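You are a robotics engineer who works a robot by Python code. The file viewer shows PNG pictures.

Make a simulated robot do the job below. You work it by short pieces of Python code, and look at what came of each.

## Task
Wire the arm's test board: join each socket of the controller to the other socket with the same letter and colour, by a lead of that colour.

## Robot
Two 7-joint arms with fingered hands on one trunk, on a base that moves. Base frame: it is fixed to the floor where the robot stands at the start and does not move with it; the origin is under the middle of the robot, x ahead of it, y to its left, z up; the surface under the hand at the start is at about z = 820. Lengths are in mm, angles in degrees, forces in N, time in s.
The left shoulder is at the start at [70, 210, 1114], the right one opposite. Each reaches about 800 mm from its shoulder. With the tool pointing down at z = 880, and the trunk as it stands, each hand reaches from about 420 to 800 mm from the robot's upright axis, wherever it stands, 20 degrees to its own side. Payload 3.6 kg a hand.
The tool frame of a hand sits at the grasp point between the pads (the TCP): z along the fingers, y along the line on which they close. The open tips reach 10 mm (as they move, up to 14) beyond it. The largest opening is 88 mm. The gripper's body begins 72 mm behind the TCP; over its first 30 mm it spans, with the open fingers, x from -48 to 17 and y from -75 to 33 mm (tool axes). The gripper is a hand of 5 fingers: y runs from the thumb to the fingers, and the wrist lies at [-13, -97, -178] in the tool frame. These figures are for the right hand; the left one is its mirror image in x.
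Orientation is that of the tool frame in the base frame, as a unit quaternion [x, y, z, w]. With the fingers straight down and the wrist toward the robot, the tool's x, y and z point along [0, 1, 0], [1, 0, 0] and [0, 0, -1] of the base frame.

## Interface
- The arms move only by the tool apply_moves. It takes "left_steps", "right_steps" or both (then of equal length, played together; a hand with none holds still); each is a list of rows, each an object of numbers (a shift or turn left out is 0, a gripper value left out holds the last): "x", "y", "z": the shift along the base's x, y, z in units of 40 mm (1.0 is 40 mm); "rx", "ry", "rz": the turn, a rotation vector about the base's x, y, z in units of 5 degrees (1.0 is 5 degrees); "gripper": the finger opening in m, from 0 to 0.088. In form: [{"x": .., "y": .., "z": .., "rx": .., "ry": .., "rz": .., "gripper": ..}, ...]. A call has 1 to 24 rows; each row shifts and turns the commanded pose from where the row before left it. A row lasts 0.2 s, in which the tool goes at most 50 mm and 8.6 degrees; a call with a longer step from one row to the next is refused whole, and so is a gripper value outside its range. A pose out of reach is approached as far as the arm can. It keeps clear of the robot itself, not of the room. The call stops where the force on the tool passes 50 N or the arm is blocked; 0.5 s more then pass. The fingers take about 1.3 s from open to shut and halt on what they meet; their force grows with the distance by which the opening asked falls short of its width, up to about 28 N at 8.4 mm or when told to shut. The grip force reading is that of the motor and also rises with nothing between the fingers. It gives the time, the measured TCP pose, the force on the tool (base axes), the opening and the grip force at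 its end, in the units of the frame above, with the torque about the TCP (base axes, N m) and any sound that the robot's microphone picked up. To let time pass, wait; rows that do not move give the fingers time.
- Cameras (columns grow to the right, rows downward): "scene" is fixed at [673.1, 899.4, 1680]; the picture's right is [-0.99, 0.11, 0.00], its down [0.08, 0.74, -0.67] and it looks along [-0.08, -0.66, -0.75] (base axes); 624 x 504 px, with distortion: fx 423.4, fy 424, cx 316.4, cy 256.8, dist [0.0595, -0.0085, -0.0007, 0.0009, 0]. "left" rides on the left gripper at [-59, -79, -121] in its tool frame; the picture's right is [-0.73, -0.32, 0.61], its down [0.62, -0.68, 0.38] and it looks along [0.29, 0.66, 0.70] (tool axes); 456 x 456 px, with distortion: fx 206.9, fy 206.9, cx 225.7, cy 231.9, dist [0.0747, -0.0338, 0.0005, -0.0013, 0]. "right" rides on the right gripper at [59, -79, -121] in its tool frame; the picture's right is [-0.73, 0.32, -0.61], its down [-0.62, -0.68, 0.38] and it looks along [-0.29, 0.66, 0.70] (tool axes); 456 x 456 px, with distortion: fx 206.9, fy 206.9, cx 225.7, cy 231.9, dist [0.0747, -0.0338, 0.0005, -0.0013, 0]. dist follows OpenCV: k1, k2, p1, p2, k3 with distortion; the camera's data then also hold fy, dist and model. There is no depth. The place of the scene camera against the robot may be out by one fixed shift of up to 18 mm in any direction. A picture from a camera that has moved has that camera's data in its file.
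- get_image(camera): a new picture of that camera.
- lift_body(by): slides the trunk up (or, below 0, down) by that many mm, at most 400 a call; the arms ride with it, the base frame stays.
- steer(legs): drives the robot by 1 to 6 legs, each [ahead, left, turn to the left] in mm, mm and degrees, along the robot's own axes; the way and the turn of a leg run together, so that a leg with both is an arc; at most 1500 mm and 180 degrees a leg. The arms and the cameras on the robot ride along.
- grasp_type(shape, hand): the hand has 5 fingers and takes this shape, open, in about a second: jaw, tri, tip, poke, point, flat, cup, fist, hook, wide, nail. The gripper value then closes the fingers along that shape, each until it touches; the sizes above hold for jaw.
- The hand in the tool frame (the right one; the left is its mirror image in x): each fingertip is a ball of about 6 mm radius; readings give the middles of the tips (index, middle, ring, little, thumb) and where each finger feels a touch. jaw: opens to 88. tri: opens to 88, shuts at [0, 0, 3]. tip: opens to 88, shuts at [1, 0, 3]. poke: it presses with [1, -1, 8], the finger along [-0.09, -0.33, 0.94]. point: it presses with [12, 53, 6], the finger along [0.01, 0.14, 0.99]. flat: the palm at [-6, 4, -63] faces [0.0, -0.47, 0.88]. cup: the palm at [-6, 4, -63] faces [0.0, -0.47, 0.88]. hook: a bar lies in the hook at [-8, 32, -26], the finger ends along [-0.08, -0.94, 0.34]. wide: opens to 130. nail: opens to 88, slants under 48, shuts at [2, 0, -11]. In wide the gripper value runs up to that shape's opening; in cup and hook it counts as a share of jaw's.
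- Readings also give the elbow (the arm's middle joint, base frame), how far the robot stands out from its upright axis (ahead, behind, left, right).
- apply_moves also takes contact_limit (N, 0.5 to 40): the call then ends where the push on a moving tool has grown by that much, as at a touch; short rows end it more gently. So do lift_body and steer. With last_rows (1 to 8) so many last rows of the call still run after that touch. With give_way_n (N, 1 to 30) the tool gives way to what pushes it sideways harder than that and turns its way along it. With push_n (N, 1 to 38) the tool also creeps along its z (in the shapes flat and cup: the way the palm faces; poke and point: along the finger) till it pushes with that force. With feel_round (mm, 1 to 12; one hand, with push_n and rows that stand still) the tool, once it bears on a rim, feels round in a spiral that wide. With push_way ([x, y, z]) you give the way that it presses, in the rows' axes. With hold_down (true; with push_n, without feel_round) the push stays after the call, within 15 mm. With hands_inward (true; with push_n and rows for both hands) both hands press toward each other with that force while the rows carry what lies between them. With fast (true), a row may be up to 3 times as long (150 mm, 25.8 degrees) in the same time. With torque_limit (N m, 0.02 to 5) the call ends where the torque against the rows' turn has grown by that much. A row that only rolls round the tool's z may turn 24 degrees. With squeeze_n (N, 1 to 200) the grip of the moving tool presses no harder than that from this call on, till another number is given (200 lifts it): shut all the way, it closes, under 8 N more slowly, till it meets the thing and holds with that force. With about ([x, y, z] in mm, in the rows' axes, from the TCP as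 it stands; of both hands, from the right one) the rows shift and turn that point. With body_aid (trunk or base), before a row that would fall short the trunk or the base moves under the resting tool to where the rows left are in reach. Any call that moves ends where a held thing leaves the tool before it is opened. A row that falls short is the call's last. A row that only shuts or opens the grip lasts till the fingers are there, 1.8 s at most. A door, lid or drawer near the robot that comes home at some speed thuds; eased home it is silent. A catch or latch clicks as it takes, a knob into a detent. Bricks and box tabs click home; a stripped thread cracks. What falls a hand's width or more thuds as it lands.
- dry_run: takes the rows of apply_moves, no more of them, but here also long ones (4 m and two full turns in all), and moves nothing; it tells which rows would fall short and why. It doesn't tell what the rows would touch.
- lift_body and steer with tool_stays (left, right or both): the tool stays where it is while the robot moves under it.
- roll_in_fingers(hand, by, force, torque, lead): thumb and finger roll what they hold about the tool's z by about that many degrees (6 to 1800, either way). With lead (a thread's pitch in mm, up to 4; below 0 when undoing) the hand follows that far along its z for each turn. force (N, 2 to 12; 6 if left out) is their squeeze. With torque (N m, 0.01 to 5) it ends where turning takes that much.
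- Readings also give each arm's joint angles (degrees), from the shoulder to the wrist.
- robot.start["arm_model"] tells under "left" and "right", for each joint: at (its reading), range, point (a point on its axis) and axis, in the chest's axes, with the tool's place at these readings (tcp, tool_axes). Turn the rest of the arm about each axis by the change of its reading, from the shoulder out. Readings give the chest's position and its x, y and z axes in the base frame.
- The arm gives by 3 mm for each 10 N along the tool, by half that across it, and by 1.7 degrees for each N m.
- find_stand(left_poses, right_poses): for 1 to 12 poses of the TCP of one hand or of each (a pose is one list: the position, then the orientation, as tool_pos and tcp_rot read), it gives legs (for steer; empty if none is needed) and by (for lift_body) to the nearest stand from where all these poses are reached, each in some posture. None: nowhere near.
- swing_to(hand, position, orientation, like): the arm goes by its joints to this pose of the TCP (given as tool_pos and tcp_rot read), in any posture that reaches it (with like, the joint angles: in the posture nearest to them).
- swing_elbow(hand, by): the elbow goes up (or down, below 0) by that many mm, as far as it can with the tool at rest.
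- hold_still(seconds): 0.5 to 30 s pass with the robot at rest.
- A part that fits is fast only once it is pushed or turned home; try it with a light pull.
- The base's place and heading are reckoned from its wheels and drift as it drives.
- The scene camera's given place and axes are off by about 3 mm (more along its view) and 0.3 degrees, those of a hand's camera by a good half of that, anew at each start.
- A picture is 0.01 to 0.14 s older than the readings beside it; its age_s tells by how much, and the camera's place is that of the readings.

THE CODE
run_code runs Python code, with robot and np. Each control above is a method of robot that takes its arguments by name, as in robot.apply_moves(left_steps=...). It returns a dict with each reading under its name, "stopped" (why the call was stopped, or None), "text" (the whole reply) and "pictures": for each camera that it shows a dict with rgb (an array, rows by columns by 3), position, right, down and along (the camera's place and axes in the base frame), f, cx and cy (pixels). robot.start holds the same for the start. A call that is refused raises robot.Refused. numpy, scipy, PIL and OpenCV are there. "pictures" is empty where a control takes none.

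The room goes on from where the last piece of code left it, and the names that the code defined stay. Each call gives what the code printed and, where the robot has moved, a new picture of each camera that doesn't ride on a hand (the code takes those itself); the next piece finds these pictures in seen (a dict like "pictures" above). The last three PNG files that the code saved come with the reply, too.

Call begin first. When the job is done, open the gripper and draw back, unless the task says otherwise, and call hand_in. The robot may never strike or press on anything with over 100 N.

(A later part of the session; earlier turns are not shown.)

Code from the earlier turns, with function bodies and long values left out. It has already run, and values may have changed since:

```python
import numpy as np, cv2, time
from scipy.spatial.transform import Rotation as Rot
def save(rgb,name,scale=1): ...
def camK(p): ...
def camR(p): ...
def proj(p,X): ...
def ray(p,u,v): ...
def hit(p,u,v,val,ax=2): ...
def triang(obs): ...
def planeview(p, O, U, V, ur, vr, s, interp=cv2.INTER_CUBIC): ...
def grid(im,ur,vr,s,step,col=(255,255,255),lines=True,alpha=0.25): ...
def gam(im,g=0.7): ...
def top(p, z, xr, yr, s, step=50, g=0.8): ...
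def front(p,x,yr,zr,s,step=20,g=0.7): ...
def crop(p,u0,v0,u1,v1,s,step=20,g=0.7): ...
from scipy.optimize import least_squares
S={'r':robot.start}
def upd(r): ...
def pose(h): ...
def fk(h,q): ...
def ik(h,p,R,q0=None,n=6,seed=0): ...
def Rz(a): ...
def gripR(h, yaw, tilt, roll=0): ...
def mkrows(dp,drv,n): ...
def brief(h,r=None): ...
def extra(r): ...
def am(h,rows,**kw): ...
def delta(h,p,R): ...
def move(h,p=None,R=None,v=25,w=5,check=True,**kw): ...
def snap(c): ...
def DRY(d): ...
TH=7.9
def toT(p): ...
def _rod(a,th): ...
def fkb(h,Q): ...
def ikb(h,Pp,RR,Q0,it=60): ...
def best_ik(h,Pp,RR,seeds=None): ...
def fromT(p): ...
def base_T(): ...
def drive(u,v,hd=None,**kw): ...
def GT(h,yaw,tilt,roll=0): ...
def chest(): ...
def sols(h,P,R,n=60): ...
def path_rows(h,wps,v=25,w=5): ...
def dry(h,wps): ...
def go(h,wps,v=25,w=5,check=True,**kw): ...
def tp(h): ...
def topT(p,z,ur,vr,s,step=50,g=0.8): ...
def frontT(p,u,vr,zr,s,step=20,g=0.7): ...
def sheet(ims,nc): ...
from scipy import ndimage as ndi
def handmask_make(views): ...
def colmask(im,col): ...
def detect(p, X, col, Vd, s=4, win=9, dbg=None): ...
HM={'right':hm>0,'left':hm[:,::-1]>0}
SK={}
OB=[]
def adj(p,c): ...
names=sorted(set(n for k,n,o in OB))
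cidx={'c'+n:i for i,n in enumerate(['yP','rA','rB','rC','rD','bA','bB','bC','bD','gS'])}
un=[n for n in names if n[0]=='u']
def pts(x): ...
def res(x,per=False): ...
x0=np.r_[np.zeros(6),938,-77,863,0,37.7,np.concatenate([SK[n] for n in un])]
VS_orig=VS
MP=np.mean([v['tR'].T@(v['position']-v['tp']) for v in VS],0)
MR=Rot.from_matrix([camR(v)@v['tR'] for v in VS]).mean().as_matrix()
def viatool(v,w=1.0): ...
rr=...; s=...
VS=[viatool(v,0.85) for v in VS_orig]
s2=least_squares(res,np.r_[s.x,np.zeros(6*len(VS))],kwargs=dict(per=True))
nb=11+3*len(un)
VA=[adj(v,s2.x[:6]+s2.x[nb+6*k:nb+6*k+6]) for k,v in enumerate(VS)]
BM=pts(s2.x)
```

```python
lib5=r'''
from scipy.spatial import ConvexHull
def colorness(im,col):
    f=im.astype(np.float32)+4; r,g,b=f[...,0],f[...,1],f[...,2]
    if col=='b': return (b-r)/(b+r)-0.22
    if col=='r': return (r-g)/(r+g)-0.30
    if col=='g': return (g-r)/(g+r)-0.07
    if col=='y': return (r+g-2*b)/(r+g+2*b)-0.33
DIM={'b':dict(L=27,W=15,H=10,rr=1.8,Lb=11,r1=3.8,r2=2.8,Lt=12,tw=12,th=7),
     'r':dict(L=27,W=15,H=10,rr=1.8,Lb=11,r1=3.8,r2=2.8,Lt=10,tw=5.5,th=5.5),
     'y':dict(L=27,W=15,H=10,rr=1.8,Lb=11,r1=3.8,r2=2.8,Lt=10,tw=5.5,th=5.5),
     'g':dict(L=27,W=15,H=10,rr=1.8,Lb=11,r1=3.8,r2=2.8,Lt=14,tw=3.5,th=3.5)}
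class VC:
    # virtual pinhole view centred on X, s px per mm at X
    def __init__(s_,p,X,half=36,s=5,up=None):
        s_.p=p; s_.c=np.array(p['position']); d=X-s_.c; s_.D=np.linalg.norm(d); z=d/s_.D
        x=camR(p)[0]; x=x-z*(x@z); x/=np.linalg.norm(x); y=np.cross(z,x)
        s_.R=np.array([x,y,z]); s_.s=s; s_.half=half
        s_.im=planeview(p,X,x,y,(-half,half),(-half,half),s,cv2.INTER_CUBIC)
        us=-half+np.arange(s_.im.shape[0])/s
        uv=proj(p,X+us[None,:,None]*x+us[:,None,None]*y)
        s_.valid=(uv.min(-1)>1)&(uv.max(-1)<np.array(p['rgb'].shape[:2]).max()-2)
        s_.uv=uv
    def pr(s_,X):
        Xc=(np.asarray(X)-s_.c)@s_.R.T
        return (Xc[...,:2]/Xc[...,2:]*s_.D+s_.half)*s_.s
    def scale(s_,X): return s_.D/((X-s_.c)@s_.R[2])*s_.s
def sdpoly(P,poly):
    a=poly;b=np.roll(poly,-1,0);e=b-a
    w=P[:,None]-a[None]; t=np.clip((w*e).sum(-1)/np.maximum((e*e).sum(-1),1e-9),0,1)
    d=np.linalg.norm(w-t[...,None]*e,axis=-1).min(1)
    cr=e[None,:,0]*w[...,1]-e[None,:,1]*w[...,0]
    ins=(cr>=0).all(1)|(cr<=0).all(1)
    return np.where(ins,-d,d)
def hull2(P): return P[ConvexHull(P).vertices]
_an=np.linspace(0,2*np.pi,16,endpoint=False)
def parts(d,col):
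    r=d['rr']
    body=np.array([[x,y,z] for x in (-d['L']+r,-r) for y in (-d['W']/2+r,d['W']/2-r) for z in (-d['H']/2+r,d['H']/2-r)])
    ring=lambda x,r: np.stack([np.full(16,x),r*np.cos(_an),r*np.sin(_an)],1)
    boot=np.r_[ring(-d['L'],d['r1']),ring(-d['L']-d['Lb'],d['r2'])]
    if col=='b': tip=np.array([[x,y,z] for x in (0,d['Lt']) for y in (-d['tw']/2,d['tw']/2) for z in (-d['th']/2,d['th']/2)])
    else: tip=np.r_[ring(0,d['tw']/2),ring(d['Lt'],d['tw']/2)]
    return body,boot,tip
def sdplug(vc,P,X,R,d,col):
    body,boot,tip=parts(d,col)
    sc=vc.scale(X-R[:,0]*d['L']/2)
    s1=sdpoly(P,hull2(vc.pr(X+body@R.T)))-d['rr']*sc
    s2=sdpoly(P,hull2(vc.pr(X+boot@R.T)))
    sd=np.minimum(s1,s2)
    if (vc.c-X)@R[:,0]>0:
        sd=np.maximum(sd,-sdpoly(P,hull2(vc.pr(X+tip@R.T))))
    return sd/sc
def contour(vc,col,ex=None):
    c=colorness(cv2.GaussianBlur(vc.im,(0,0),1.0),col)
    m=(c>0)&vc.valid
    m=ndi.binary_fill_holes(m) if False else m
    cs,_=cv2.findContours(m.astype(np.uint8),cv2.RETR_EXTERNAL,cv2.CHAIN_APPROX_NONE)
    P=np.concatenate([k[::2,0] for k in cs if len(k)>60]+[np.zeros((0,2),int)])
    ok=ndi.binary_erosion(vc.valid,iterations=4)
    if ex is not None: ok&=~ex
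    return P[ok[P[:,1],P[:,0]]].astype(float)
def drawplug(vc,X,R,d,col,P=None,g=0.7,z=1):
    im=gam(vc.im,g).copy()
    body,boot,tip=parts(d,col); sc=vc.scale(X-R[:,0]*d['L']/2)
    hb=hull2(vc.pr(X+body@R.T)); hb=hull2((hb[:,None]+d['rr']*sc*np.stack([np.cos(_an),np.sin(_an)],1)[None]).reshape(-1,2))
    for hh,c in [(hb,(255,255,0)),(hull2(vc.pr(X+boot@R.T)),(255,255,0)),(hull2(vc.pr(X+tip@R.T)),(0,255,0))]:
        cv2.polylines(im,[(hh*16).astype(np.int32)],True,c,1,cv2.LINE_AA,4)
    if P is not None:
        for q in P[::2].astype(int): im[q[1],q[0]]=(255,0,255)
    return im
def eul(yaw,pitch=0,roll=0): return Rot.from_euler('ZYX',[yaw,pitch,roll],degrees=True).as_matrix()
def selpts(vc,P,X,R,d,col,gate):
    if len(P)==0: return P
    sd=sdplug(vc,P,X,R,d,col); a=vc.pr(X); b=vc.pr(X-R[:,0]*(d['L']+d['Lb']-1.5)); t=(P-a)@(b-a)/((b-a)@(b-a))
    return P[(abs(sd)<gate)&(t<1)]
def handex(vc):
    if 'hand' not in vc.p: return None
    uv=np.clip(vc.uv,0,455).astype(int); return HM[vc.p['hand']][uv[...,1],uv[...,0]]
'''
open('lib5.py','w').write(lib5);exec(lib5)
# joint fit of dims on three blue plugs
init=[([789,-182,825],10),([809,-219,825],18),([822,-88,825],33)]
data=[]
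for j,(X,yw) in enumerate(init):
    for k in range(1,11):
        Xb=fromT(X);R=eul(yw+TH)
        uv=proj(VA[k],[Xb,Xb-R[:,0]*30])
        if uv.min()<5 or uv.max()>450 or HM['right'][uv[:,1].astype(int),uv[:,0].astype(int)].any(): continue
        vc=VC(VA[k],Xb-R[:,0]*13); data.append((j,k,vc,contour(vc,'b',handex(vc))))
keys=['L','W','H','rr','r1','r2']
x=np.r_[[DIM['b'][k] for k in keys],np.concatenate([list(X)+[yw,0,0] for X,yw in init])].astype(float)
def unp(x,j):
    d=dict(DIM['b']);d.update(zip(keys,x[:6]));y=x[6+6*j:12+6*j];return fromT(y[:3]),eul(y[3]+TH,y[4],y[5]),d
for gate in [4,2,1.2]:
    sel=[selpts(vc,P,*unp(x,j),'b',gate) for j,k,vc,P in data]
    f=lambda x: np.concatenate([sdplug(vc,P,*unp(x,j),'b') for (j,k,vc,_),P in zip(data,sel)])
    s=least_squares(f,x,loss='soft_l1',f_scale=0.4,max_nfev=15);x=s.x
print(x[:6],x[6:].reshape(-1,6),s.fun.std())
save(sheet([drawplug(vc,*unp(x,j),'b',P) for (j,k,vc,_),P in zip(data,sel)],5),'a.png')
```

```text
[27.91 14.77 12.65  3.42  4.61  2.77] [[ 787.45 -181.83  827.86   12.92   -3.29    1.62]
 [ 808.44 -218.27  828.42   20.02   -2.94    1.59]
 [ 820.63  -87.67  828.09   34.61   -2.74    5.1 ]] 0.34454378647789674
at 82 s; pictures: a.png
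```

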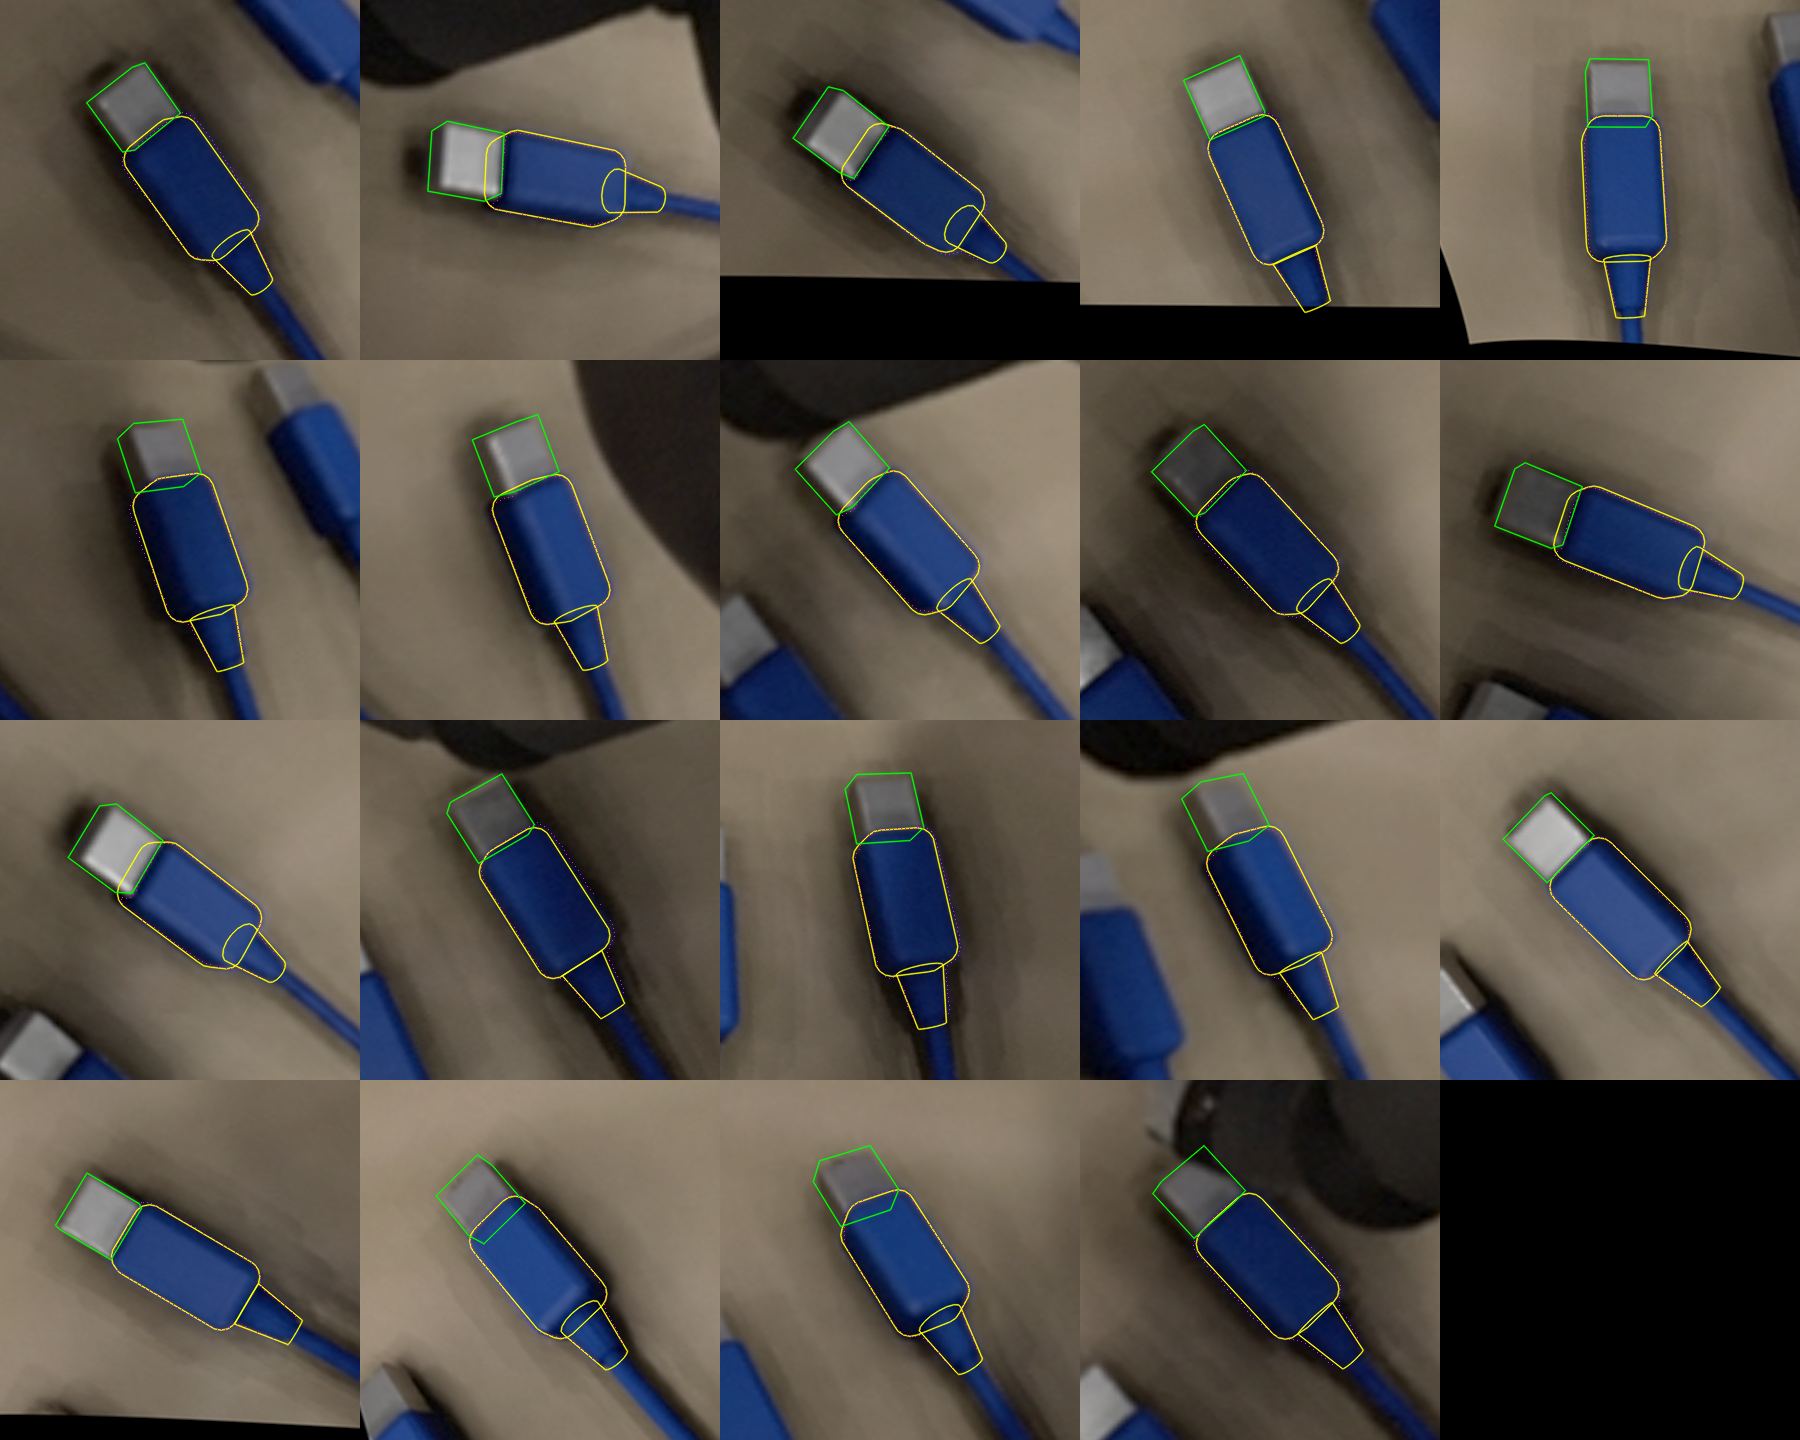

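```python
lib6=r'''
BT={'yaw':8.34,'t':np.zeros(3)}
def RB(): return Rz(BT['yaw'])
def fromT(p): return RB()@np.asarray(p,float)+BT['t']
def toT(p): return RB().T@(np.asarray(p,float)-BT['t'])
def GT(h,yaw,tilt,roll=0): return gripR(h,yaw+BT['yaw'],tilt,roll)
def topT(p,z,ur,vr,s,step=50,g=0.8):
    a=(max(vr),min(vr));b=(max(ur),min(ur))
    return grid(gam(planeview(p,fromT([0,0,z]),RB()[:,1],RB()[:,0],a,b,s),g),a,b,s,step)
def frontT(p,u,vr,zr,s,step=20,g=0.7):
    a=(max(vr),min(vr));b=(max(zr),min(zr))
    return grid(gam(planeview(p,fromT([u,0,0]),RB()[:,1],[0,0,1],a,b,s),g),a,b,s,step)
def base_T():
    x,y,hd=S['r']['robot x, y, heading']; t=toT([x,y,0]); return np.round([t[0],t[1],hd-BT['yaw']],1)
def drive(u,v,hd=None,**kw):
    x,y,h0=S['r']['robot x, y, heading']
    d=Rz(-h0)@(fromT([u,v,0])-np.array([x,y,0]))
    legs=[]
    if np.linalg.norm(d[:2])>3: legs.append([float(d[0]),float(d[1]),0])
    if hd is not None and abs(hd+BT['yaw']-h0)>0.5: legs.append([0,0,float(hd+BT['yaw']-h0)])
    if not legs: return S['r']
    r=upd(robot.steer(legs=legs,**kw))
    print('base',base_T(),r['stopped'],extra(r))
    return r
def cam(h):
    v=snap(h); c=CAL[h]; q=dict(v); w=0.85
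    q['position']=w*(v['tp']+v['tR']@c['MP'])+(1-w)*v['position']; R=w*(c['MR']@v['tR'].T)+(1-w)*camR(v); q['right'],q['down'],q['along']=R
    return adj(q,c['c'])
LS=3
def letterim(p,X,col,m=0):
    im=planeview(p,X,RB()[:,1],[0,0,1],(14+m,-14-m),(38+m,10-m),LS,cv2.INTER_CUBIC).astype(np.float32)
    if col=='y': return -im[...,0]
    return im[...,{'r':1,'b':0,'g':2}[col]]
def findletter(p,n,m=5):
    X=fromT(SK[n]); Vd=RB()[:,1]
    if n[2] not in TPL: return None
    uv=proj(p,[X+Vd*i+np.array([0,0,j]) for i in (-12,12) for j in (12,36)])
    if uv.min()<1 or uv.max()>454 or HM[p['hand']][uv[:,1].astype(int),uv[:,0].astype(int)].any(): return None
    sv=np.linalg.svd(np.array([uv[1]-uv[0],uv[2]-uv[0]])/24)[1]
    if sv[1]<0.16: return None
    c=cv2.matchTemplate(letterim(p,X,n[1],m),TPL[n[2]],cv2.TM_CCOEFF_NORMED)
    y,x=np.unravel_index(c.argmax(),c.shape)
    if c[y,x]<0.72 or y in (0,c.shape[0]-1) or x in (0,c.shape[1]-1): return None
    dx=0.5*(c[y,x-1]-c[y,x+1])/(c[y,x-1]-2*c[y,x]+c[y,x+1]); dy=0.5*(c[y-1,x]-c[y+1,x])/(c[y-1,x]-2*c[y,x]+c[y+1,x])
    off=np.array([m-(x+dx)/LS,m-(y+dy)/LS])
    return proj(p,X+Vd*off[0]+np.array([0,0,24+off[1]])),c[y,x],off
def feats(p,m=5,holes=True):
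    F=[]
    for n in SK:
        X=fromT(SK[n])
        if np.linalg.norm(X-p['position'])>380: continue
        o=findletter(p,n,m)
        if o is not None: F.append((n+'L',SK[n]+np.array([0,0,24]),o[0]))
        if holes and n not in DONE and np.linalg.norm(X-p['position'])<300:
            d=detect(p,X,n[1],RB()[:,1],win=min(m,7))
            lo,hi={'b':(95,145),'r':(25,55),'y':(25,55),'g':(7,26)}[n[1]]
            if d and lo<d['area']<hi: F.append((n+'H',SK[n],d['hole']))
    return F
def reg(p,m=5,sp=0.7,sr=0.12,verbose=True):
    # refine the pose of one view against the board
    c=np.zeros(6); q=p
    for it in range(2):
        F=feats(q,m if it==0 else 3)
        if len(F)<1: print('no features'); return p
        XX=np.array([fromT(f[1]) for f in F]);UV=np.array([f[2] for f in F])
        def f(c):
            e=(proj(adj(p,c),XX)-UV).ravel()/0.12; e=np.sign(e)*np.sqrt(2*(np.sqrt(1+e*e)-1))
            return np.r_[e,c/np.array([sp]*3+[sr]*3)]
        c=least_squares(f,c,diff_step=None,x_scale=[1,1,1,.2,.2,.2]).x; q=adj(p,c)
    e=proj(q,XX)-UV
    q['dpos']=RB().T@(q['position']-p['position']); q['c']=c
    if verbose: print('reg n=%d rms %.2f'%(len(F),np.sqrt((e**2).mean())),'dpos',q['dpos'].round(2),'drot',c[3:].round(2))
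    return q
def regboard(views,m=14,sig=(10,10,0.6)):
    # refit the board's place in the odometry frame from views taken at one stand
    y0,t0=BT['yaw'],BT['t'].copy(); piv=toT(np.mean([v['position'] for v in views],0)); x=np.zeros(3+6*len(views)); P0_=fromT(piv)
    def setb(x):
        BT['yaw']=y0+x[2]; BT['t']=P0_+Rz(y0)@np.array([x[0],x[1],0])-Rz(y0+x[2])@piv
    for it,mm in enumerate([m,5,3]):
        FF=[feats(adj(v,x[3+6*k:9+6*k]),mm,holes=it>0) for k,v in enumerate(views)]
        def f(x,raw=False):
            setb(x); o=[]
            for k,(v,F) in enumerate(zip(views,FF)):
                if F: o.append((proj(adj(v,x[3+6*k:9+6*k]),np.array([fromT(f[1]) for f in F]))-np.array([f[2] for f in F])).ravel())
            e=np.concatenate(o)
            if raw: return e
            e=e/(0.5 if it==0 else 0.12); e=np.sign(e)*np.sqrt(2*(np.sqrt(1+e*e)-1))
            return np.r_[e,x[:3]/np.array(sig),(x[3:].reshape(-1,6)/np.array([.5,.5,.5,.1,.1,.1])).ravel()]
        if not any(FF): print('no features'); setb(x); return
        x=least_squares(f,x).x; setb(x)
    e=f(x,True)
    print('board shift',x[:3].round(2),'n',[len(F) for F in FF],'rms %.2f'%e.std(),'view corr',x[3:].reshape(-1,6)[:,:3].round(1).tolist())
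    return [adj(v,x[3+6*k:9+6*k]) for k,v in enumerate(views)]
'''
open('lib6.py','w').write(lib6)
c0=fromT(BM['cbA']); BMw={n:fromT(X) for n,X in BM.items()}
exec(lib6)
BT['t']=c0-RB()@np.array([935,-74,c0[2]]); BT['t'][2]=0
for n,X in BMw.items(): print(n,toT(X))
CAL={'right':dict(MP=MP,MR=MR,c=s2.x[:6].copy())}
SK={n:np.array([935,-74+(5-i)*38.,862]) for n,i in cidx.items()}
for n,v in dict(urC=-303,ubC=-347,urD=-417,ubD=-461,ugS=-553,ubB=193,urB=237,ubA=307,urA=351,uyP=443).items(): SK[n]=np.array([935,v,862.])
DONE=set()
TPL={}
for L,lst in dict(A=[(6,'cbA'),(7,'cbA'),(1,'cbA')],B=[(6,'cbB'),(7,'cbB'),(1,'cbB')],C=[(2,'cbC'),(6,'cbC'),(7,'cbC')],D=[(2,'cbD'),(3,'cbD'),(6,'cbD')],S=[(2,'cgS'),(3,'cgS'),(10,'cgS')]).items():
    TPL[L]=np.mean([letterim(VA[k],fromT(SK[n]),n[1]) for k,n in lst],0).astype(np.float32)
for k,v in enumerate(VA):
    print(k,[(n,findletter(v,n)[2].round(1).tolist(),round(float(findletter(v,n)[1]),2)) for n in SK if findletter(v,n) is not None])
    reg(v)
```

```text
cyP [934.99 115.81 861.94]
crA [934.99  77.84 861.94]
crB [935.    39.88 861.94]
crC [935.     1.92 861.94]
crD [935.   -36.04 861.94]
cbA [935.   -74.   861.94]
cbB [ 935.   -111.96  861.94]
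cbC [ 935.   -149.92  861.94]
cbD [ 935.   -187.88  861.94]
cgS [ 935.01 -225.84  861.94]
ubC [ 935.07 -346.79  862.28]
ubD [ 934.67 -460.92  862.94]
urC [ 935.17 -302.87  862.07]
urD [ 935.06 -417.54  862.38]
0 [('crC', [-0.1, 0.2], 0.99), ('crD', [-0.1, 0.1], 0.99), ('cbA', [0.5, 0.2], 0.99), ('cbB', [0.5, 0.2], 0.97), ('cbC', [0.7, 0.4], 0.96), ('cbD', [0.9, 0.4], 0.92), ('cgS', [1.1, 0.2], 0.92), ('urC', [2.2, 0.8], 0.8)]
reg n=11 rms 0.10 dpos [-0.54  0.41  0.32] drot [-0.04 -0.   -0.1 ]
1 [('cbA', [-0.0, 0.0], 1.0), ('cbB', [0.0, 0.1], 1.0), ('cbC', [0.1, 0.1], 0.99), ('cbD', [0.1, 0.1], 0.99), ('cgS', [0.4, -0.0], 0.99), ('urD', [1.4, 0.3], 0.86), ('ubD', [2.1, 0.3], 0.83), ('ugS', [2.3, 0.3], 0.76)]
reg n=11 rms 0.05 dpos [-0.36  0.18  0.1 ] drot [-0.05 -0.04 -0.05]
2 [('cbC', [0.1, 0.1], 1.0), ('cbD', [0.1, 0.0], 1.0), ('cgS', [0.2, -0.0], 1.0), ('urC', [0.8, 0.2], 0.91), ('urD', [0.4, 0.3], 0.88), ('ubD', [0.8, 0.5], 0.87), ('ugS', [0.7, 0.6], 0.8)]
reg n=9 rms 0.10 dpos [-0.22 -0.27  0.13] drot [ 0.01  0.06 -0.06]
3 [('cbD', [0.0, 0.0], 1.0), ('cgS', [-0.0, -0.0], 1.0), ('urC', [0.3, 0.2], 0.91), ('ubC', [0.8, 0.3], 0.89), ('urD', [-0.0, 0.4], 0.86), ('ubD', [0.4, 0.7], 0.81)]
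reg n=10 rms 0.12 dpos [ 0.05 -0.27  0.07] drot [ 0.08  0.03 -0.04]
4 [('cbC', [0.3, 0.1], 0.99), ('cbD', [0.3, 0.2], 0.99), ('cgS', [0.5, 0.0], 0.99), ('urC', [1.2, 0.4], 0.88), ('ubC', [1.7, 0.4], 0.84)]
reg n=10 rms 0.13 dpos [-0.48 -0.14  0.22] drot [ 0.02  0.08 -0.1 ]
5 [('cbD', [0.1, 0.3], 0.99), ('cgS', [0.2, 0.3], 0.99), ('urC', [1.2, 0.7], 0.88), ('ubC', [1.8, 0.8], 0.82)]
reg n=8 rms 0.12 dpos [-0.26  0.2  -0.  ] drot [-0.01 -0.04 -0.13]
6 [('cbA', [-0.0, 0.0], 1.0), ('cbB', [-0.1, 0.0], 1.0), ('cbC', [-0.1, -0.0], 1.0), ('cbD', [-0.1, -0.1], 1.0), ('cgS', [-0.0, -0.2], 0.99), ('ubC', [0.9, -0.1], 0.9), ('urD', [0.1, -0.3], 0.91), ('ubD', [0.5, -0.3], 0.9)]
reg n=13 rms 0.13 dpos [-0.14  0.26  0.1 ] drot [-0.03 -0.07  0.02]
7 [('crD', [-0.4, -0.2], 0.99), ('cbA', [0.0, -0.1], 1.0), ('cbB', [0.0, -0.1], 1.0), ('cbC', [0.0, -0.0], 1.0), ('cbD', [-0.0, -0.1], 0.99), ('cgS', [0.0, -0.2], 0.99)]
reg n=11 rms 0.10 dpos [-0.39 -0.3   0.23] drot [-0.04  0.03  0.01]
8 [('crB', [-0.2, -0.1], 0.99), ('crC', [-0.2, -0.1], 0.99), ('crD', [-0.2, -0.1], 0.99), ('cbA', [0.2, -0.1], 0.99), ('cbB', [0.2, -0.0], 0.99), ('cbC', [0.1, -0.0], 0.99)]
reg n=11 rms 0.07 dpos [-0.41 -0.11  0.18] drot [-0.02  0.02 -0.01]
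9 [('crB', [-0.3, 0.0], 0.99), ('crC', [-0.2, -0.0], 0.99), ('crD', [-0.2, -0.1], 0.99), ('cbA', [0.2, -0.0], 0.99), ('cbB', [0.3, -0.1], 0.99), ('urD', [-1.2, -0.4], 0.84), ('ubD', [-1.2, -0.3], 0.82)]
reg n=10 rms 0.08 dpos [-0.49  0.13  0.33] drot [-0.04 -0.03  0.01]
10 [('cgS', [-0.2, 0.1], 0.99), ('urC', [0.3, 0.3], 0.91), ('ubC', [0.6, 0.3], 0.91), ('urD', [-0.3, 0.4], 0.93), ('ubD', [-0.1, 0.5], 0.91), ('ugS', [-0.6, 0.3], 0.85)]
reg n=11 rms 0.20 dpos [ 0.03 -0.59 -0.2 ] drot [ 0.05  0.14 -0.01]
11 [('urC', [0.0, 0.3], 0.91), ('ubC', [0.4, 0.3], 0.91), ('urD', [-0.5, 0.3], 0.92), ('ubD', [-0.1, 0.4], 0.93), ('ugS', [-0.3, 0.4], 0.88)]
reg n=9 rms 0.17 dpos [ 0.37 -0.06 -0.52] drot [ 0.04 -0.   -0.01]
at 82 s; pictures: none, as the robot has not moved
```

```python
src=open('lib6.py').read().replace("if n[2] not in TPL: return None","if n[2] not in TPL and n not in TPL: return None").replace("TPL[n[2]],cv2","TPL[n] if n in TPL else TPL[n[2]],cv2").replace("BT={'yaw':8.34,'t':np.zeros(3)}","")
open('lib6.py','w').write(src);exec(src)
def mktpl(views,n):
    ims=[]
    for p in views:
        d=detect(p,fromT(SK[n]),n[1],RB()[:,1])
        if d is None: continue
        X=fromT(SK[n]+np.array([0,d['off'][0],d['off'][1]])); ims.append(letterim(p,X,n[1])); print(n,d['off'].round(2),round(d['area']))
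    if ims: TPL[n]=np.mean(ims,0).astype(np.float32)
for n,ks in dict(urC=[10,11],ubC=[10,11],urD=[11],ubD=[11],crB=[9],crC=[8,9],crD=[7,8,9]).items(): mktpl([VA[k] for k in ks],n)
DIM['b'].update(L=27.9,W=14.7,H=12.4,rr=3.3,r1=4.6,r2=2.8)
for c in 'ryg': DIM[c].update(L=27.9,W=14.7,H=12.4,rr=3.3,r1=4.6,r2=2.8)
PP=np.array([0,0,3.])
def grip(h,w,n=1,**kw): return am(h,[dict(gripper=w/1000)]*n,**kw)
def tcp_for(Xb,R): return Xb-R@PP
TILT=28
X=np.array([787.45,-181.83,827.5]);yw=12.9
G=X-Rz(yw)@np.array([16,0,0]); R=GT('right',yw,TILT)
grip('right',30)
go('right',[(fromT([800,-260,910]),GT('right',20,TILT)),(tcp_for(fromT(G+[0,0,40]),R),R)]);print(brief('right'),tp('right'),S['r']['right_fingertips'])
v=cam('right');v=reg(v);save(gam(v['rgb'],0.7),'right.png',2)
```

```text
urC [0.23 0.38] 40
urC [0.1  0.28] 40
ubC [0.27 0.35] 126
ubC [0.2  0.35] 119
urD [-0.49  0.44] 36
ubD [-0.25  0.56] 122
crB [-0.12 -0.11] 37
crC [-0.06 -0.08] 36
crC [-0.12  0.05] 35
crD [-0.06 -0.04] 36
crD [-0.02  0.03] 34
right pos [787.3, -77.3, 868.7] F [-0.1, 0.3, 0.1] w 28.5 gf 0.1 q [88, 136, -121, 116, 23, -58, 142] [ 768.7 -183.8  868.7] [[0.2, 21.0, 2.2], [-7.1, -3.3, -40.2], [-20.5, -5.6, -46.5], [-30.9, -6.9, -51.9], [-0.2, -20.9, 2.8]]
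reg n=6 rms 0.05 dpos [-0.61  0.2   0.08] drot [ 0.08 -0.07 -0.04]
at 89 s; pictures: scene, right.png
```

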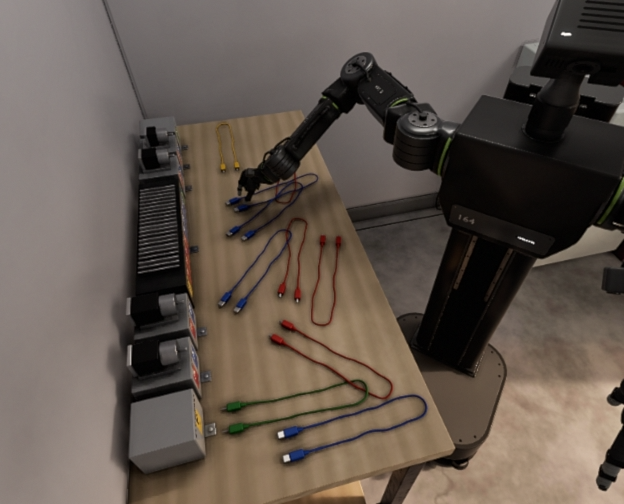

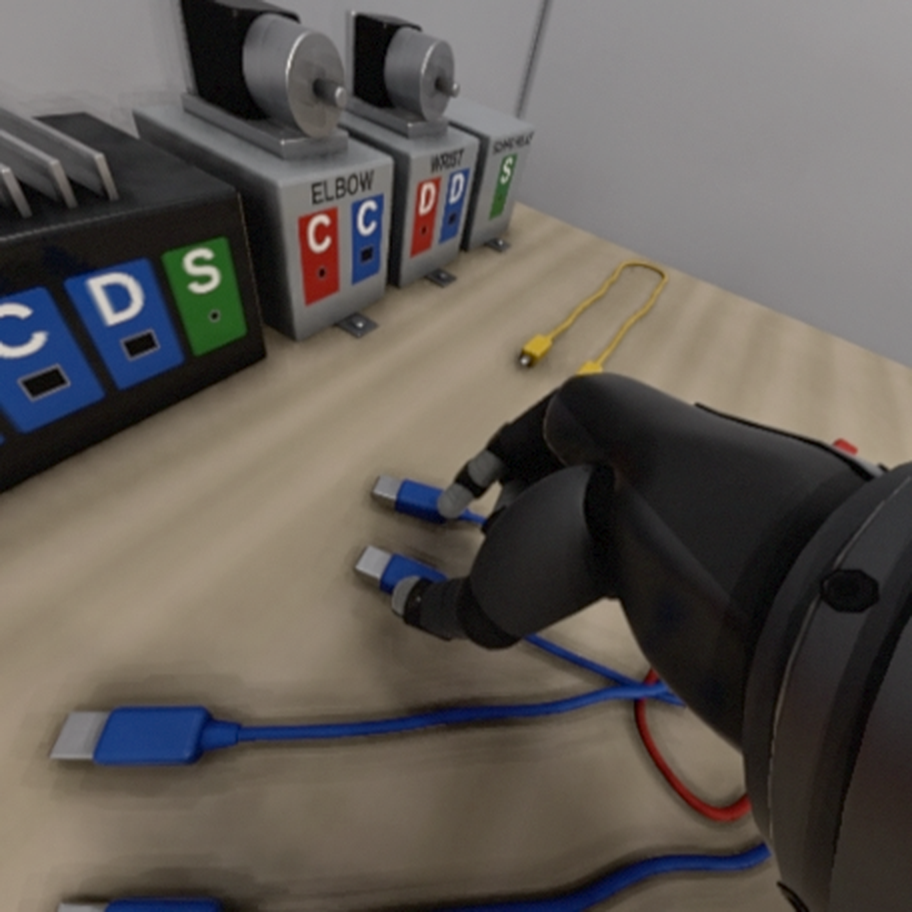

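```python
def servo(h,p,R,tol=0.6,rtol=0.4,n=3,**kw):
    for i in range(n):
        dp,drv=delta(h,p,R)
        if np.linalg.norm(dp)<tol and np.linalg.norm(drv)<rtol: break
        k=int(max(1,np.ceil(np.linalg.norm(dp)/12),np.ceil(np.linalg.norm(drv)/4)))
        r=am(h,mkrows(dp,drv,k)+[{}],**kw)
        if r['stopped']: print('servo stop',r['stopped']);break
    return S['r']
def fit_table(views,col,X,yw,free_z=False,show=True,gates=(5,2.5,1.3),pitch=-2,roll=0):
    x=np.r_[X,yw,pitch,roll].astype(float); d=DIM[col]
    def unp(x): return fromT(x[:3]),eul(x[3]+BT['yaw'],x[4],x[5]),d
    Xb,Rb,_=unp(x)
    vcs=[VC(v,Xb-Rb[:,0]*13) for v in views]; Ps=[contour(vc,col,handex(vc)) for vc in vcs]
    sg=np.array([50,50,(4 if free_z else 0.1),50,(8 if free_z else .3),(8 if free_z else .3)]); xp=x.copy()
    for g in gates:
        sel=[selpts(vc,P,*unp(x),col,g) for vc,P in zip(vcs,Ps)]
        def f(x):
            e=np.concatenate([sdplug(vc,P,*unp(x),col) for vc,P in zip(vcs,sel) if len(P)])/0.4
            return np.r_[np.sign(e)*np.sqrt(2*(np.sqrt(1+e*e)-1))*0.3,(x-xp)/sg]
        s=least_squares(f,x,max_nfev=25);x=s.x
    print('plug',x.round(1),'n',[len(p) for p in sel],'res %.2f'%(s.fun[:-6].std()/0.3*0.4))
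    if show: save(sheet([drawplug(vc,*unp(x),col,P) for vc,P in zip(vcs,sel)],4),'fit.png',1.5)
    return x
x=fit_table([v],'b',X,yw)
X=x[:3];yw=x[3]
G=X-Rz(yw)@np.array([16,0,0]); R=GT('right',yw,TILT)
servo('right',tcp_for(fromT(G+[0,0,15]),R),R);print(tp('right'),toT(tcp_for(fromT(G+[0,0,15]),R)))
r=am('right',mkrows([0,0,-20],[0,0,0],10),contact_limit=2.5);print(brief('right'),tp('right'),extra(r))
v=cam('right');save(crop(v,130,190,330,360,5),'right.png')
```

```text
plug [ 786.8 -180.8  827.5   13.9   -2.     0. ] n [56] res 0.19
[ 771.9 -183.6  845.6] [ 769.89 -184.95  845.15]
right pos [790.1, -76.9, 830.6] F [-0.2, -0.3, 0.2] w 29.9 gf 0.0 q [93, 134, -128, 111, 18, -55, 145] STOP stopped in row 10 (right hand): the force on the tool changed by as much as was asked; the commanded pose now lies on the row's line, as far along as the tool got [ 771.5 -183.8  830.6] ['right_touch: [-, -, -, -, [-4.5, -24.6, 10.1]]', "stopped in row 10 (right hand): the force on the tool changed by as much as was asked; the commanded pose now lies on the row's line, as far along as the tool got"]
at 96 s; pictures: scene, right.png
```

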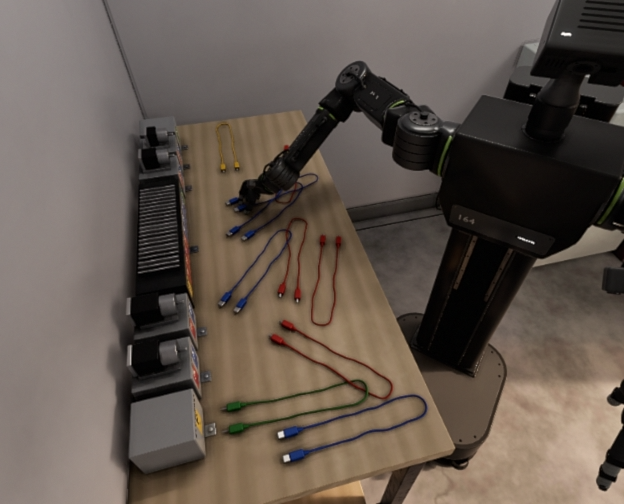

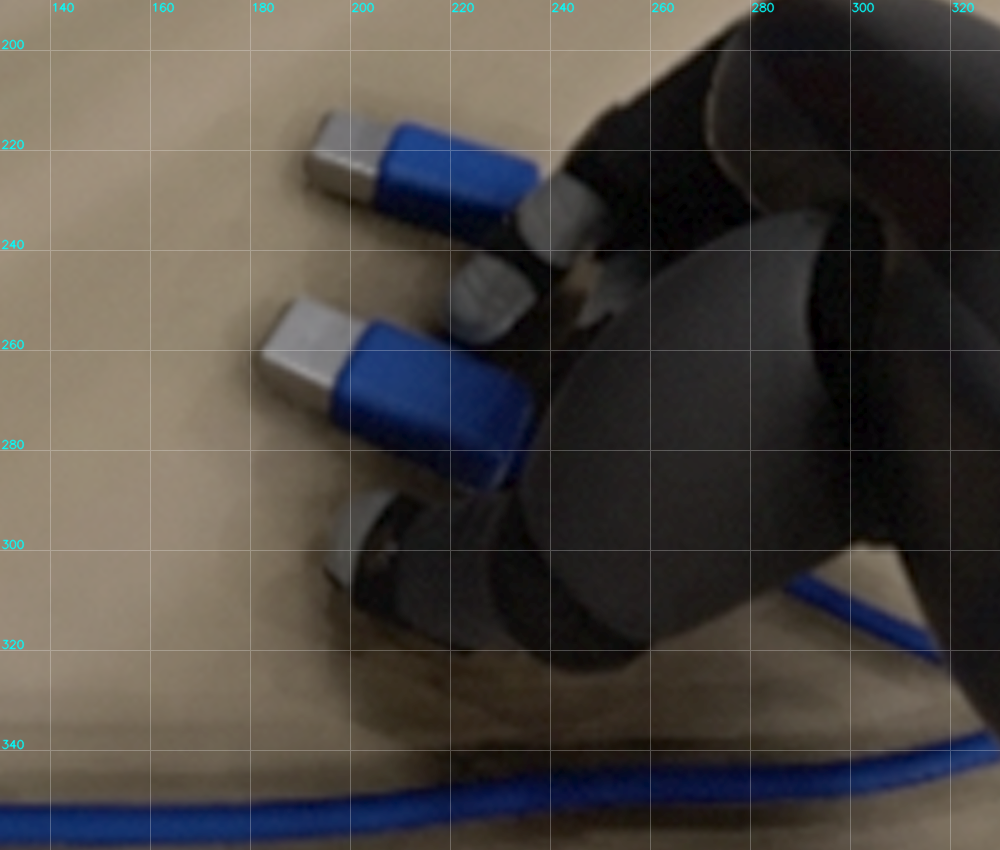

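```python
r=am('right',[dict(z=0.6/40)]);
r=grip('right',0,2,squeeze_n=25);print(brief('right'),tp('right'),extra(r),r['right_fingertips'])
v0=cam('right')
r=am('right',mkrows([0,0,32],[0,0,0],4)+[{},{}]);print(brief('right'),tp('right'),extra(r),r['right_fingertips'])
v=cam('right');save(sheet([crop(v0,150,210,290,330,5),crop(v,150,210,290,330,5)],2),'right.png')
```

```text
right pos [790.9, -77.5, 830.4] F [-0.04, 0.25, 0.25] w 8.2 gf 25.3 q [93, 134, -128, 111, 18, -55, 145] [ 772.2 -184.6  830.4] ['right_touch: [[0.8, 7.1, 2.5], -, -, -, [0.4, -7.9, 2.1]]'] [[1.0, 10.4, 3.3], [-6.9, -3.3, -44.7], [-20.9, -6.6, -50.8], [-29.9, -7.0, -56.5], [-0.4, -10.9, 2.3]]
right pos [790.9, -78.3, 863.5] F [0.07, 0.09, 0.15] w 8.2 gf 24.9 q [89, 136, -121, 115, 23, -57, 142] [ 772.1 -185.3  863.5] ['right_touch: [[0.5, 7.4, 3.3], -, -, -, [-0.1, -8.5, 2.3]]'] [[1.0, 10.4, 3.3], [-6.7, -2.1, -49.3], [-20.8, -3.8, -55.0], [-30.5, -4.3, -58.8], [-0.4, -10.9, 2.3]]
at 102 s; pictures: scene, right.png
```

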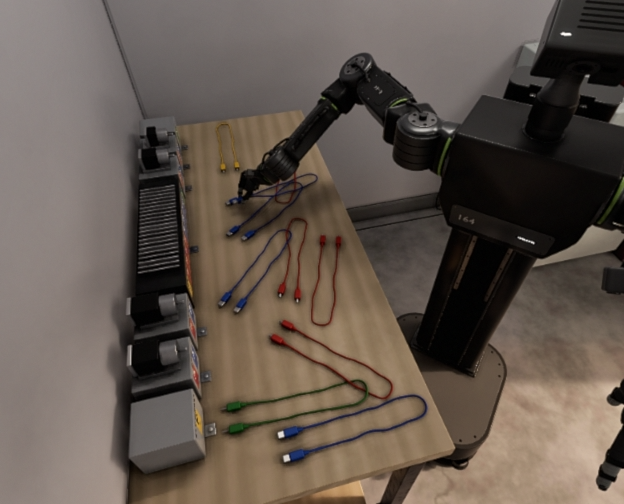

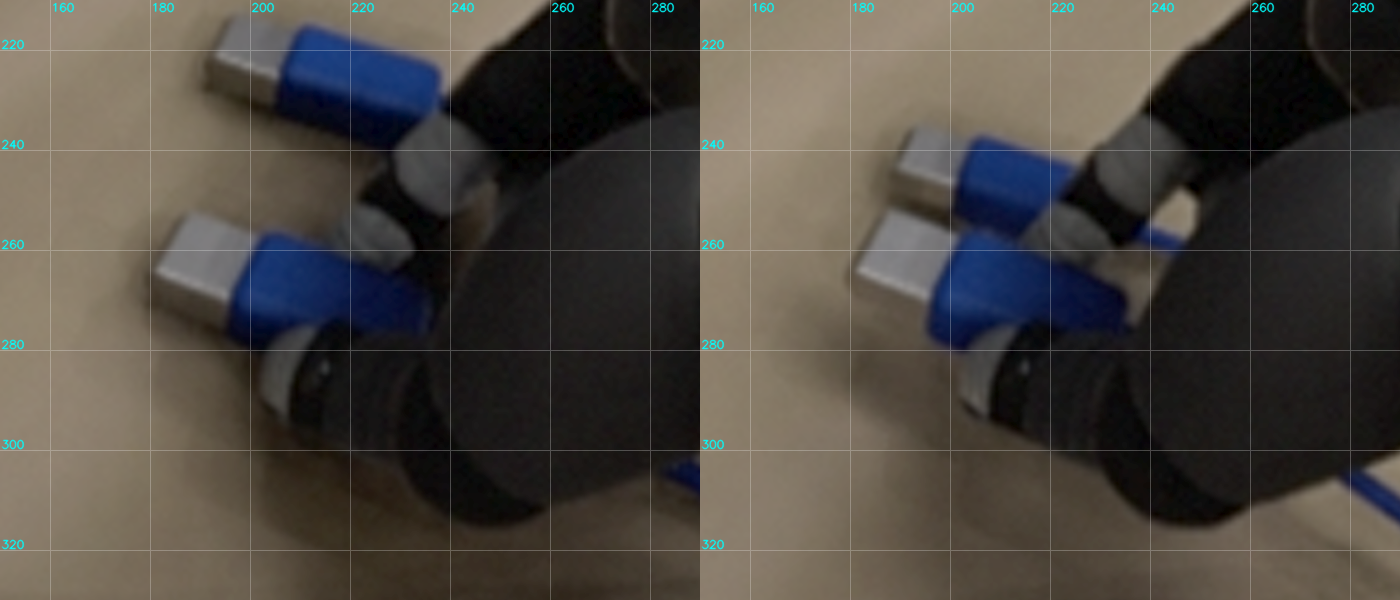

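```python
lib7=r'''
def toolview(v):
    # the same picture with the camera's place given in the tool frame
    c=CAL[v['hand']]; q=dict(v); q['position']=c['MP'].copy(); q['right'],q['down'],q['along']=c['MR']; return adj(q,c['c'])
def R_nom(h,tilt): return gripR(h,0,tilt).T     # plug axes in the tool frame
HM2={}
def mkhm2():
    m=np.zeros((456*4,456*4),np.uint8)
    cv2.fillPoly(m,[(np.array([(200.5,290),(201.5,281),(206,275.5),(213,272.8),(226,273.5),(234,273),(236,262),(234,262),(232,266),(224,265.5),(217,262),(213.5,257),(218,248),(228,232),(275,185),(456,185),(456,456),(300,456),(240,320),(204,300)])*4).astype(np.int32)],1)
    HM2['right']=m>0; HM2['left']=np.roll(m[:,::-1]>0,-16,1)
mkhm2()
def edgepts(vc,X,R,d,col,rng=1.6):
    # strongest edges near the outline of the metal tip; gives point, model ends
    I=cv2.GaussianBlur(vc.im.astype(np.float32),(0,0),1.5); out=[]
    cl=R.T@(vc.c-X); Lt,w,h=d['Lt'],d['tw']/2,d['th']/2
    if col=='b':
        sy=np.sign(cl[1])
        E=[([2.5,-sy*w,h],[Lt-1,-sy*w,h]),([Lt,-w+1,h],[Lt,w-1,h]),([2,sy*w,h],[Lt-1,sy*w,h]),([2,sy*w,-h],[Lt-1,sy*w,-h])]
    else:
        n=np.cross([1,0,0],cl); n=n/np.linalg.norm(n)*w
        E=[(n+[2.5,0,0],n+[Lt-1.5,0,0]),(-n+[2.5,0,0],-n+[Lt-1.5,0,0])]
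    for a,b in E:
        a=np.array(a,float);b=np.array(b,float); A=vc.pr(X+R@a);B=vc.pr(X+R@b); t=(B-A)/np.linalg.norm(B-A); nn=np.array([-t[1],t[0]])
        ss=np.arange(-rng*vc.s,rng*vc.s+.1,0.5)
        for lo,hi in [(0,.5),(.5,1)]:
            tt=np.linspace(lo,hi,10); G=A+tt[:,None,None]*(B-A)+ss[None,:,None]*nn
            pf=cv2.remap(I,G[...,0].astype(np.float32),G[...,1].astype(np.float32),cv2.INTER_LINEAR).mean(0)
            g=np.linalg.norm(np.gradient(pf,axis=0),axis=1); g=ndi.gaussian_filter1d(g,1.5); k=g.argmax()
            if 0<k<len(g)-1 and g[k]>1.0: out.append((A+(lo+hi)/2*(B-A)+ss[k]*nn,a,b,min(1,g[k]/3)))
    return out
def fit_hand(v,col,tilt,x0=None,show='fit.png',edges=True,sy=0.3,sang=(2,25,2),gates=(4,2,1.2,1.0)):
    h=v['hand']; q=toolview(v); d=DIM[col]; Rn=R_nom(h,tilt)
    # x: pinch point in the plug's frame (3), yaw, pitch, roll
    def unp(x):
        R=Rn@eul(x[3],x[4],x[5]); return PP-R@x[:3],R,d
    xp=np.array([-15,YC[h],1.0,0,0,0]); x=xp.copy() if x0 is None else np.array(x0,float); sg=np.array([8,sy,3,*sang])
    X,R,_=unp(x); vc=VC(q,X-R[:,0]*5,half=28,s=8)
    uv=np.clip(vc.uv*4,0,456*4-1).astype(int); P=contour(vc,col,HM2[h][uv[...,1],uv[...,0]])[::2]
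    E=[]
    for it,g in enumerate(gates):
        sel=selpts(vc,P,*unp(x),col,g)
        if len(sel)<10: print('plug not seen in hand'); save(vc.im,'fit.png'); return None
        if edges and it>=2: E=edgepts(vc,*unp(x),col,rng=1.5 if it==2 else 1.1)
        def f(x):
            X,R,_=unp(x); e=sdplug(vc,sel,X,R,d,col)/0.3; e=np.sign(e)*np.sqrt(2*(np.sqrt(1+e*e)-1))*0.35; e2=[]
            for pt,a,b,w in E:
                A=vc.pr(X+R@a);B=vc.pr(X+R@b); t=(B-A)/np.linalg.norm(B-A); z=((pt-A)@np.array([-t[1],t[0]]))/vc.s/0.25
                e2.append(w*np.sign(z)*np.sqrt(2*(np.sqrt(1+z*z)-1)))
            return np.r_[e,e2,(x-xp)/sg]
        s=least_squares(f,x,max_nfev=25);x=s.x
    X,R,_=unp(x)
    im=drawplug(vc,X,R,d,col,sel,g=0.6)
    for pt,a,b,w in E: cv2.circle(im,tuple(int(round(k)) for k in pt),2,(255,0,0),-1)
    if show: save(np.hstack([im,gam(vc.im,0.6)]),show)
    print('in hand',x.round(1),'tip(tool)',(X+R[:,0]*d['Lt']).round(2),'n',len(sel),len(E),'res %.2f'%sdplug(vc,sel,X,R,d,col).std())
    return dict(x=x,X=X,R=R,tip=X+R[:,0]*d['Lt'],col=col,im=im,tilt=tilt)
YC={'right':-0.3,'left':0.3}
def truetool(q):
    # tool pose that goes with a registered view
    t=toolview(q); R=camR(q).T@camR(t); return q['position']-R@t['position'],R
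'''
open('lib7.py','w').write(lib7);exec(lib7)
H0=fit_hand(v0,'b',TILT,show='a.png')
def pose_for(H,tipT,yaw=0,pitch=0,roll=0):
    Rt=RB()@eul(yaw,pitch,roll)@H['R'].T
    return fromT(tipT)-Rt@H['tip'],Rt
p,R=pose_for(H0,SK['cbD']-[25,0,0])
go('right',[(p,R)],v=15);print(brief('right'),tp('right'))
v=reg(cam('right'));H=fit_hand(v,'b',TILT,x0=H0['x'])
save(gam(v['rgb'],0.7),'right.png',2)
```

```text
in hand [-14.6  -0.3   0.3  -1.4   8.6  -0.2] tip(tool) [21.16  0.37 19.13] n 68 6 res 0.25
['right_touch: [[1.0, 6.9, 2.5], -, -, -, [-0.2, -8.2, 2.4]]']
right pos [898.2, -63.4, 865.9] F [0.7, -0.5, -0.8] w 8.2 gf 24.9 q [101, 118, -127, 96, 25, -63, 154] [ 880.4 -186.2  865.9]
reg n=11 rms 0.07 dpos [ 0.02 -0.68  0.2 ] drot [-0.04  0.01 -0.17]
in hand [-14.7  -0.3   2.1  -1.3   4.   -0.3] tip(tool) [21.57  0.35 18.91] n 68 6 res 0.25
at 107 s; pictures: scene, a.png, fit.png, right.png
```

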